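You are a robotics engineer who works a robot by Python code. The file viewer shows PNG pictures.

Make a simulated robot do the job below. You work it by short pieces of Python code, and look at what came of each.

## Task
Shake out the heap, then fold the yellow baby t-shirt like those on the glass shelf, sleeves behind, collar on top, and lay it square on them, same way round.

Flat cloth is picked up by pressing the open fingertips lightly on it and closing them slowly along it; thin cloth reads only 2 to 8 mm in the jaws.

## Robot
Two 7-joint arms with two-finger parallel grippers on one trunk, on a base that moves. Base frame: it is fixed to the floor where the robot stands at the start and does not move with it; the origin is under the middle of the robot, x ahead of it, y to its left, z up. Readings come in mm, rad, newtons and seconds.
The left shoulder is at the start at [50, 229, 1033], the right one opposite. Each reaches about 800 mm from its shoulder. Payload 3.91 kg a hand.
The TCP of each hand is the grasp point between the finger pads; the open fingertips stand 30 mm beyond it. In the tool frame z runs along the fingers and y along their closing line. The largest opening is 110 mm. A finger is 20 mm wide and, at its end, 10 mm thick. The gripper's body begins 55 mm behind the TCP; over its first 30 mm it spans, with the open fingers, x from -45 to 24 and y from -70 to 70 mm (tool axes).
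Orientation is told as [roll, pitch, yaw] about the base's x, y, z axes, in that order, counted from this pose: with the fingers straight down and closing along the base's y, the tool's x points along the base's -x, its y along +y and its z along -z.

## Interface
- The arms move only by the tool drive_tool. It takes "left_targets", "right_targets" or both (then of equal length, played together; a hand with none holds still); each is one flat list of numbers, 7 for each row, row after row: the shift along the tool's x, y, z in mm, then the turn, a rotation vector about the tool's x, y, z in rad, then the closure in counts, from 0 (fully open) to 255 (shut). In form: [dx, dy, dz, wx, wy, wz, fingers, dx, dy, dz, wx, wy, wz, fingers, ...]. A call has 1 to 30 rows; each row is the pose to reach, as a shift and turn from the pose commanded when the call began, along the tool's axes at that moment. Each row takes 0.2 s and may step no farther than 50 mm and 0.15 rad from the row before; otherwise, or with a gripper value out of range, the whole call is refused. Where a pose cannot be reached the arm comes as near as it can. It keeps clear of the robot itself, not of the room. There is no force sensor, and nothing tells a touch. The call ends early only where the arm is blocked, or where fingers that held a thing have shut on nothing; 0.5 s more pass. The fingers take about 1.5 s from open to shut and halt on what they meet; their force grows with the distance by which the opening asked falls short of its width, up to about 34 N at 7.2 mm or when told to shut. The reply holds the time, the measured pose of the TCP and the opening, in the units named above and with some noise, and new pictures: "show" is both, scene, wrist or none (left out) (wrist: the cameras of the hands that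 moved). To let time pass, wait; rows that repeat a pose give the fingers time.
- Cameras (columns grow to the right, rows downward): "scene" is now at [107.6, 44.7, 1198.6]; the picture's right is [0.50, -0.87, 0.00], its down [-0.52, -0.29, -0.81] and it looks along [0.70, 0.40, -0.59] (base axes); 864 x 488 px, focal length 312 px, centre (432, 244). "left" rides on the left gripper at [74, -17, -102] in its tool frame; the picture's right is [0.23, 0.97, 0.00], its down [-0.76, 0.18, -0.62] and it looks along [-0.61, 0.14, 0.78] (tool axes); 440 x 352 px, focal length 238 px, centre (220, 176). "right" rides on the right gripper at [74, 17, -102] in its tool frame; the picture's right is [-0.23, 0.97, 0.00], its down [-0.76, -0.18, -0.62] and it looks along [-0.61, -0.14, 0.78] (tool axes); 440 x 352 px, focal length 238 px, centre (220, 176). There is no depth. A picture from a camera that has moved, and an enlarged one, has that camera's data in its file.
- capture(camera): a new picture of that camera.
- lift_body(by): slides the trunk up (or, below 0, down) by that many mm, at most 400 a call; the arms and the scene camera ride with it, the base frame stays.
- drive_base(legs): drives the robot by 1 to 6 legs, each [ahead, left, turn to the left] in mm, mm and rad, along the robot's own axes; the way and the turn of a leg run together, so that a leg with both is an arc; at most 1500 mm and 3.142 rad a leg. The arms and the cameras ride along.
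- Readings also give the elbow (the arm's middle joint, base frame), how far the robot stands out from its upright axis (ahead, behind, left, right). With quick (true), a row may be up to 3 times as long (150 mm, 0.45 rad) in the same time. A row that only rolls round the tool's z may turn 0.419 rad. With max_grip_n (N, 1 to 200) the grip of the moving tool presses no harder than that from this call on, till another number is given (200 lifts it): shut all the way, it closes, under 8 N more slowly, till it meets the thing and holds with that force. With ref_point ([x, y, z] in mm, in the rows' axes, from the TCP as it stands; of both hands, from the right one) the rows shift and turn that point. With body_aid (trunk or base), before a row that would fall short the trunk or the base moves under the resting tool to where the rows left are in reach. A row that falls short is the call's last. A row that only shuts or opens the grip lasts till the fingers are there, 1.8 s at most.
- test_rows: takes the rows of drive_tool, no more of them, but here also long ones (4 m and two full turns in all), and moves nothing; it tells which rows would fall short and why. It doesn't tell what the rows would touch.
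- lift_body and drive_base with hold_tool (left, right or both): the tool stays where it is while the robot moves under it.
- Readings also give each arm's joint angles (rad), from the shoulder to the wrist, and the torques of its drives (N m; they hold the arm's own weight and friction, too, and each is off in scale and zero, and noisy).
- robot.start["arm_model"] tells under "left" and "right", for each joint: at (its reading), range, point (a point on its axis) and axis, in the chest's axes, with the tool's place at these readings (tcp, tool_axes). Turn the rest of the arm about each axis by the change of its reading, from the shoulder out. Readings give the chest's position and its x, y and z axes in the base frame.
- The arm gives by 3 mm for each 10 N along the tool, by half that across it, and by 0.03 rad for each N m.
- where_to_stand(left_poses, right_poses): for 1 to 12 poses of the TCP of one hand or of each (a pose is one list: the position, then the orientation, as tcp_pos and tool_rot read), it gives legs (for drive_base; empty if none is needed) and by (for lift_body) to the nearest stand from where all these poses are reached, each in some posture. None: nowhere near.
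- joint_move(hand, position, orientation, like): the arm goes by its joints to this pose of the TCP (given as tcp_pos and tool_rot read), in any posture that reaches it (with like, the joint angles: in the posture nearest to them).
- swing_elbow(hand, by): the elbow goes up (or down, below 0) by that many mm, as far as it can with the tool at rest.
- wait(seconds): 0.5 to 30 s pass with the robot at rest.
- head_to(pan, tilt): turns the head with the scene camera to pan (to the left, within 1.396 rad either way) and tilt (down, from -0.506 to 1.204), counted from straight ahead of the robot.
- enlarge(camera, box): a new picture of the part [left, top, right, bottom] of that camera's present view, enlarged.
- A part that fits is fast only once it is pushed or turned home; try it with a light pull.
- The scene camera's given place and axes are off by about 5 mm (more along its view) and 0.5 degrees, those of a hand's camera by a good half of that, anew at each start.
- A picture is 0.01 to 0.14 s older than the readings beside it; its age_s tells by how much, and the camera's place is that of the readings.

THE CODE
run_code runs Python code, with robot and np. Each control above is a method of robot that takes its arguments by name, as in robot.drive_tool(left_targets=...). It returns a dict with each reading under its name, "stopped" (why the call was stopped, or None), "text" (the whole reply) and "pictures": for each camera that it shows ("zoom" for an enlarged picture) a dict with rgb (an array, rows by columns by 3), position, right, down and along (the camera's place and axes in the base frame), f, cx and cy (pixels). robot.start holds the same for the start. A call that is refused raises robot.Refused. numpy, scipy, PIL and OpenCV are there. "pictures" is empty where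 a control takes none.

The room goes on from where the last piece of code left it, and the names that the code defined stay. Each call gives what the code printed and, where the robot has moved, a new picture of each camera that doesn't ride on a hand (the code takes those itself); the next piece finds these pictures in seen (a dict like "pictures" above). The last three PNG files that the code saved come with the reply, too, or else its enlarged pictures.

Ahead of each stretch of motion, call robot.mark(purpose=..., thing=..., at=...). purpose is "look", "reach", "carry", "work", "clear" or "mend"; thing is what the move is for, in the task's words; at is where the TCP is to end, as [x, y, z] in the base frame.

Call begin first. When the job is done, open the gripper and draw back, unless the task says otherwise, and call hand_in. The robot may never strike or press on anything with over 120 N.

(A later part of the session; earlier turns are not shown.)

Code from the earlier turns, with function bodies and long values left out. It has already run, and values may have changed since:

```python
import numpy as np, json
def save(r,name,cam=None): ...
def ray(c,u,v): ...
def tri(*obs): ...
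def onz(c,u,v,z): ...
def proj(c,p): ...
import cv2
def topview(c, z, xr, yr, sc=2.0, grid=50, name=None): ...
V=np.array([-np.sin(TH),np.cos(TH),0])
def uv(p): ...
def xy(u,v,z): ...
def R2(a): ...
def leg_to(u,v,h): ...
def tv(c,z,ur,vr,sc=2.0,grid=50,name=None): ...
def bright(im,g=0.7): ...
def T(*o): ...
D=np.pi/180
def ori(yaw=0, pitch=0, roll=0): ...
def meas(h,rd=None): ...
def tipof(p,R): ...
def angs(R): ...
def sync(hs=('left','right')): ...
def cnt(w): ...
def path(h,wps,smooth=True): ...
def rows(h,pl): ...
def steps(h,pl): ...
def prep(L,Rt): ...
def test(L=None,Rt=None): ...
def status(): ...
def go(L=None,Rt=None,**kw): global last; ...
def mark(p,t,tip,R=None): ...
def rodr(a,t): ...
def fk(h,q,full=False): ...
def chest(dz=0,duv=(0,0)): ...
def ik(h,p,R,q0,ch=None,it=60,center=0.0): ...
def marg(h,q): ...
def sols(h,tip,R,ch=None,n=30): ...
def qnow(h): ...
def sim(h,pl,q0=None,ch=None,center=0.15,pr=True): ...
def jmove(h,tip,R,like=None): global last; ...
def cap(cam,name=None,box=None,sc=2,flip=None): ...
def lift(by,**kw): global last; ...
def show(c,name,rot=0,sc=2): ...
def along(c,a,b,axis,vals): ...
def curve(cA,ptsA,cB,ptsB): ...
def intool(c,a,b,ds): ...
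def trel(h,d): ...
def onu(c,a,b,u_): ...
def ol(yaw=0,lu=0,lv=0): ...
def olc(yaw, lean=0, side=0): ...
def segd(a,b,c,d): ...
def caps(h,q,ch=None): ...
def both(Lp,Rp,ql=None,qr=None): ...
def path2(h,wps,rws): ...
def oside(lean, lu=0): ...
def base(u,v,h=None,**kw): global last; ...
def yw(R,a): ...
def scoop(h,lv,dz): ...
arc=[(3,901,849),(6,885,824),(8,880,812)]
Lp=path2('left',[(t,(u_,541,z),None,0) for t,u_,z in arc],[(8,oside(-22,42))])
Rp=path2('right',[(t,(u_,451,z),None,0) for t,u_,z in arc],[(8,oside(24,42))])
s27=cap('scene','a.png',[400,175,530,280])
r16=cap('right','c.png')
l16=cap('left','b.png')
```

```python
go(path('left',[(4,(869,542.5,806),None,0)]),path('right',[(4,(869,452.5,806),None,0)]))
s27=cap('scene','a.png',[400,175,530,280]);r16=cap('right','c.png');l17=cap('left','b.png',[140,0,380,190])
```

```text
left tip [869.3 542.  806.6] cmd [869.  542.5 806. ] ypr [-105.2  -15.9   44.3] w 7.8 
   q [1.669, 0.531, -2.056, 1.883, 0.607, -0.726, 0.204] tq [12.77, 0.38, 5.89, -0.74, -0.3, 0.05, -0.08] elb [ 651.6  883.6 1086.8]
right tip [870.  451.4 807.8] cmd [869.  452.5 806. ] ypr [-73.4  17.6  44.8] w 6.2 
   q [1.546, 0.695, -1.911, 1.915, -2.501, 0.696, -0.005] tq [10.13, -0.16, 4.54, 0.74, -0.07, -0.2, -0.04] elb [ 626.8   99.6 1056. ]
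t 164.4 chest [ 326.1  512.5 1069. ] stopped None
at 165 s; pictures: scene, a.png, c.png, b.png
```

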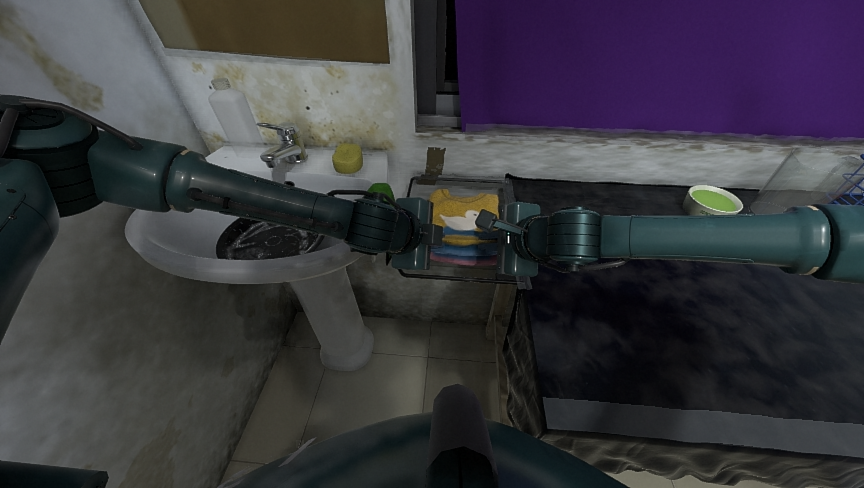

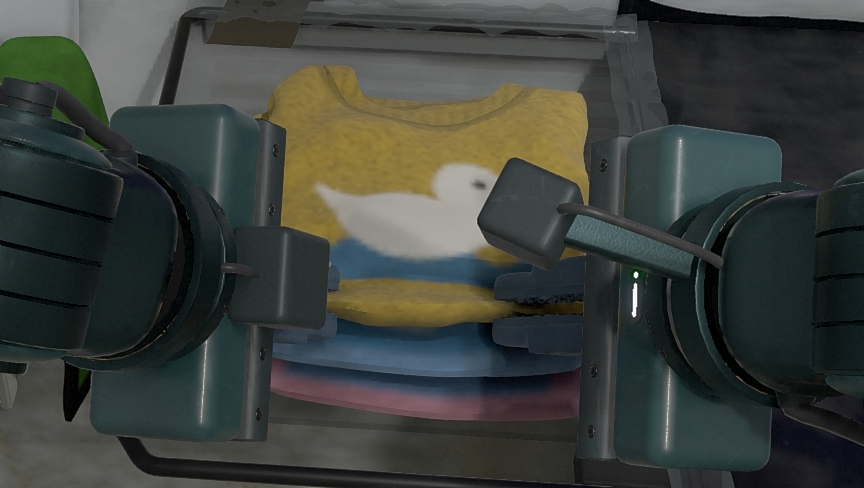

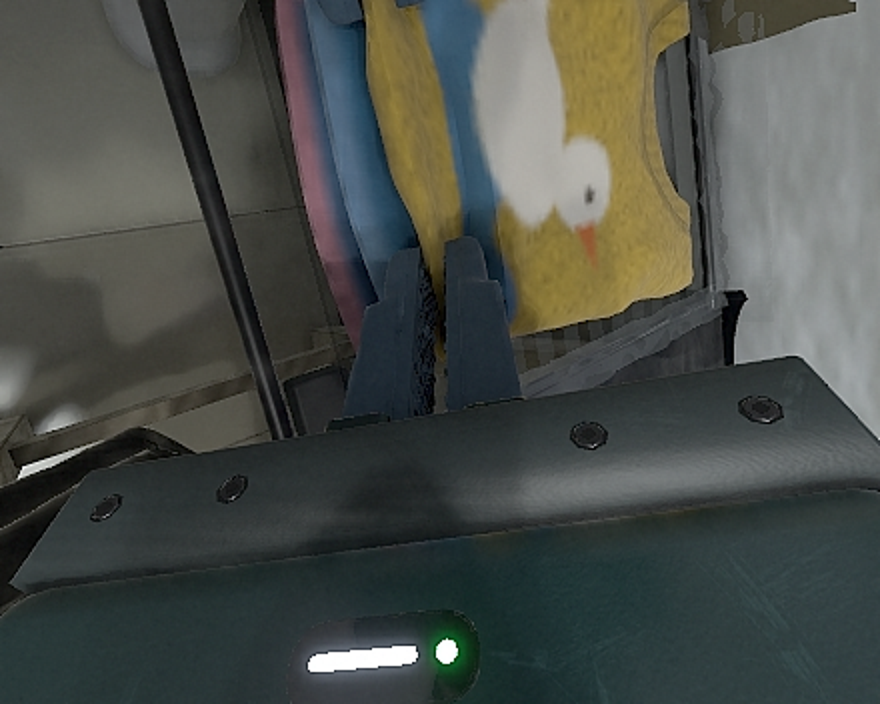

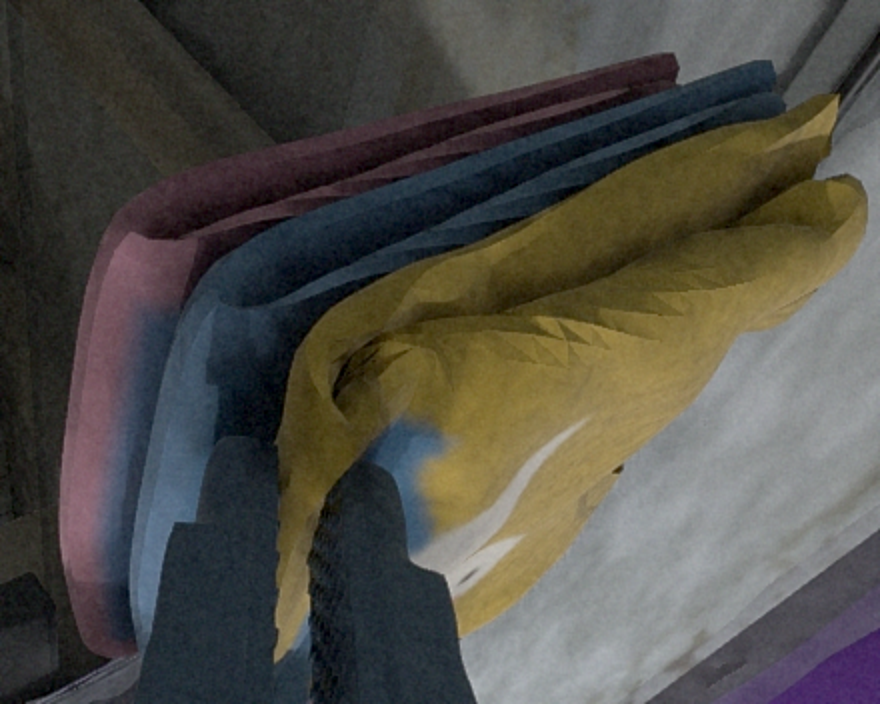

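```python
yf=np.array([np.cos(42*D),0,np.sin(42*D)])
def rel(v,sg):
    b=np.array([869,v,808.5])
    return [(1,b,None,0),(2,b+yf*1.5,None,12),(5,b+yf*15.5,None,38),(6,b+yf*15.5,None,38),(11,b+yf*15.5+[-45,0,3],None,38),(14,b+[-70,sg*25,55],None,44),(21,b+[-150,sg*135,150],None,70)]
Lp=path2('left',rel(542.5,1),[(12,oside(-22,42)),(21,oside(-12,25))]);Rp=path2('right',rel(452.5,-1),[(12,oside(24,42)),(21,oside(12,25))])
test(Lp,Rp);both(Lp,Rp)
mark('clear','yellow baby t-shirt on the stack',(719,677,958),oside(-12,25))
go(Lp,Rp)
s29=cap('scene','a.png',[405,180,525,275]);_=tv(s29,815,(810,1070),(380,610),3.5,20,'b.png');r17=cap('right','c.png')
```

```text
{'left': (np.float64(26.1), 0.038), 'right': (np.float64(26.0), 0.04)}
every row is in reach
gaps [54, 54, 54, 54, 54, 54, 54, 54, 54, 54, 54, 62, 74, 90, 106, 125, 147, 173, 201, 232, 267] err 0.0 marg 0.14 [ 1.89  1.08 -1.57  2.37  1.52 -1.34 -0.29] [ 1.81  1.19 -1.47  2.37 -1.6   1.37 -0.4 ]
left tip [718.4 677.6 958.8] cmd [719.  677.5 958.5] ypr [-95.2 -10.9  25.5] w 70.2 
   q [2.278, 1.044, -1.983, 2.372, 1.599, -1.148, -0.288] tq [8.06, -3.64, 4.98, -3.33, -0.45, 0.19, -0.02] elb [ 512.3 1000.5 1173. ]
right tip [719.5 316.9 959.5] cmd [719.  317.5 958.5] ypr [-84.7  10.7  25.7] w 69.8 
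   q [2.112, 1.189, -1.799, 2.372, -1.559, 1.257, -0.41] tq [6.37, -4.03, 4.32, -2.14, -0.37, -0.33, -0.05] elb [ 493.1    3.6 1133. ]
t 169.5 chest [ 326.1  512.6 1067.6] stopped None
at 170 s; pictures: scene, a.png, b.png, c.png
```

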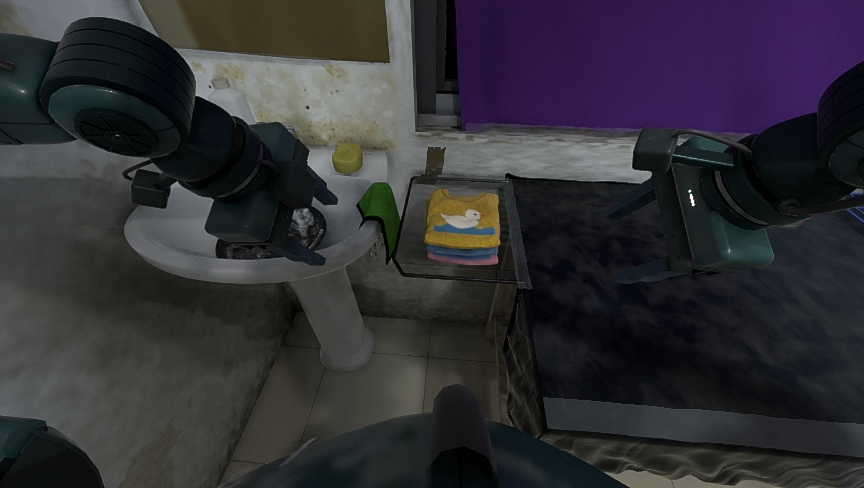

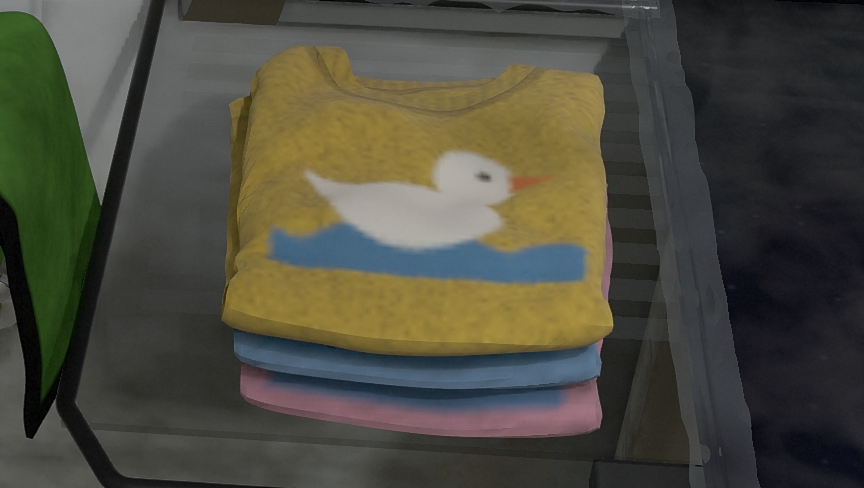

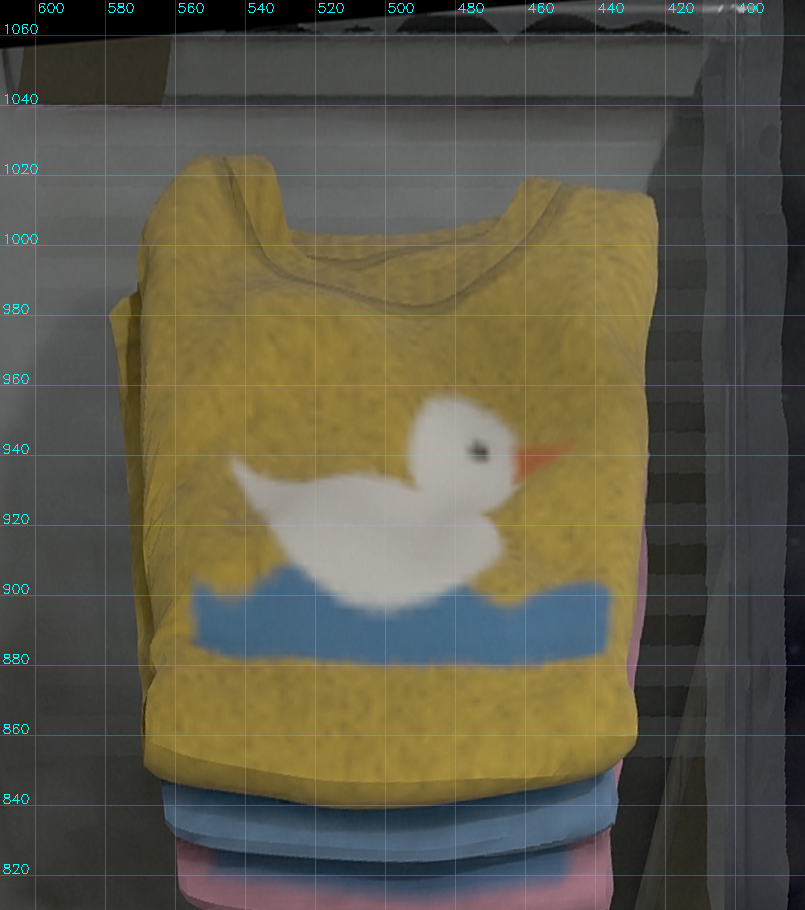

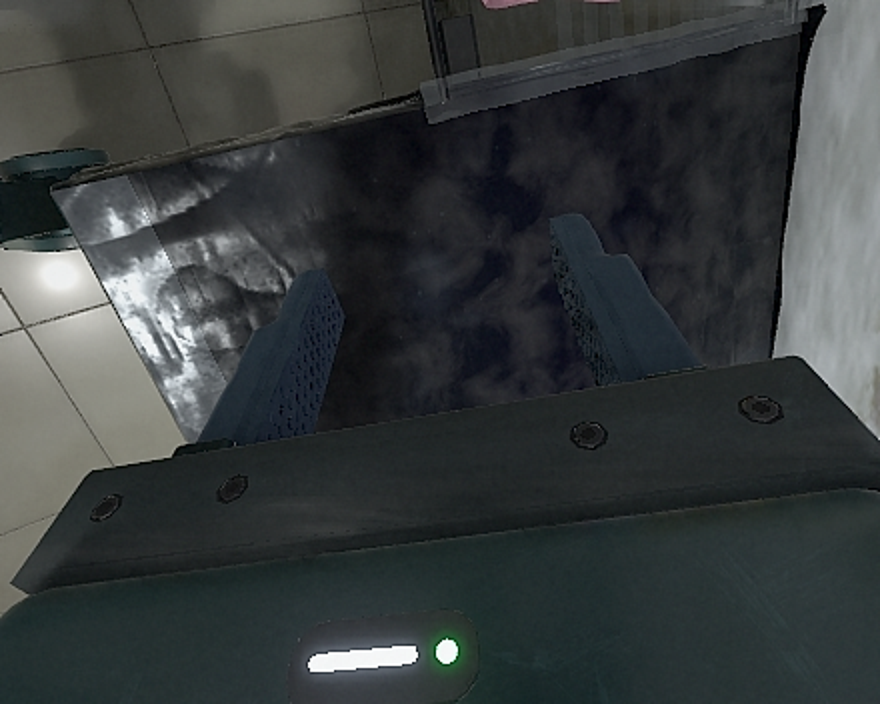

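```python
l18=cap('left','a.png');s30=cap('scene',None,[405,180,525,275])
p=proj(l18,xy(945,500,800));print(p)
l19=cap('left','b.png',[int(max(0,p[0]-90)),int(max(0,p[1]-72)),int(min(440,p[0]+90)),int(min(352,p[1]+72))])
print('change',np.abs(cv2.GaussianBlur(s30['rgb'],(9,9),0).astype(float)-cv2.GaussianBlur(s29['rgb'],(9,9),0)).max())
for n,(a,b,z) in dict(nearL=(222,320,808),nearR=(612,325,808),nearM=(420,345,808),tipL=(340,48,810),tipR=(515,65,810),shR=(602,80,812),shL=(255,78,812),blueNear=(440,380,788)).items(): print(n,uv(onz(s30,a,b,z)))
```

```text
[275.98379983 137.89684169]
change 2.0
nearL [858.4 569.5 808. ]
nearR [867.8 426.8 808. ]
nearM [851.5 496.7 808. ]
tipL [1031.8  534.7  810. ]
tipR [1025.4  457.9  810. ]
shR [1014.5  421.3  812. ]
shL [1003.6  569.9  812. ]
blueNear [853.7 488.  788. ]
at 170 s; pictures: a.png, b.png
```

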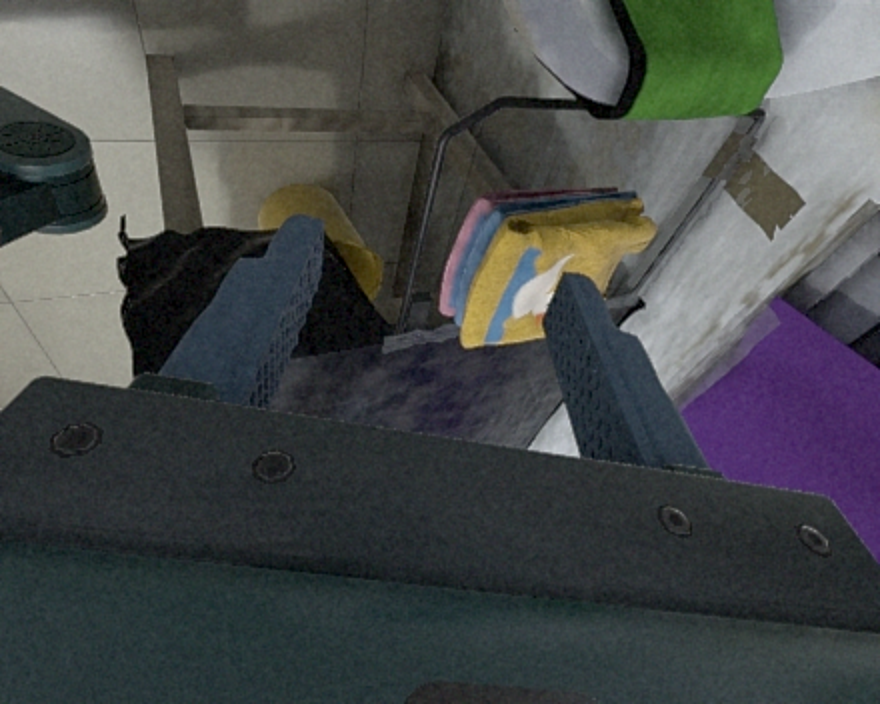

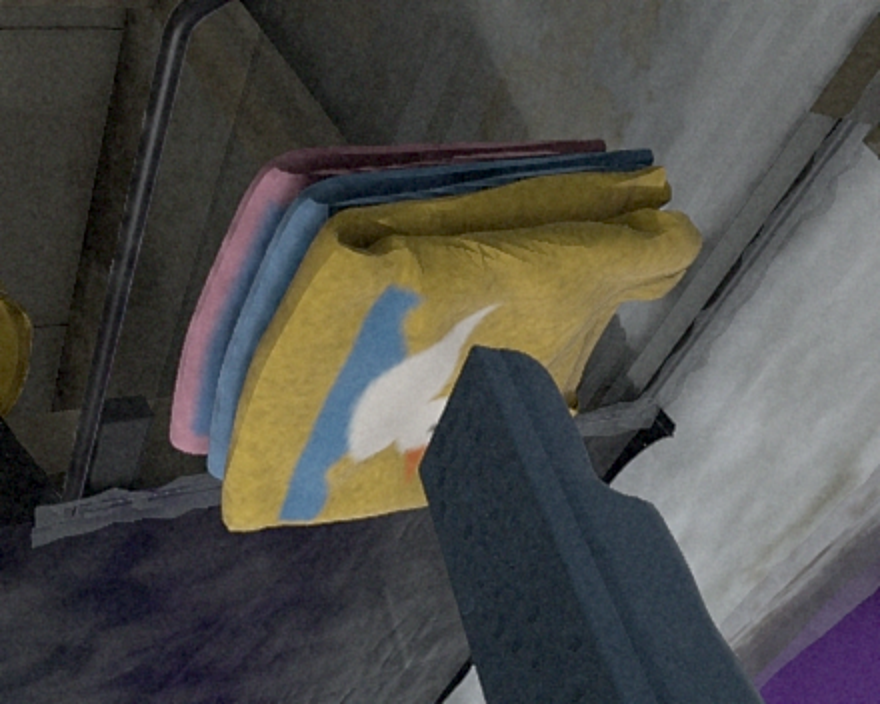

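Request:
hand_in()

```text
Handed in.
```

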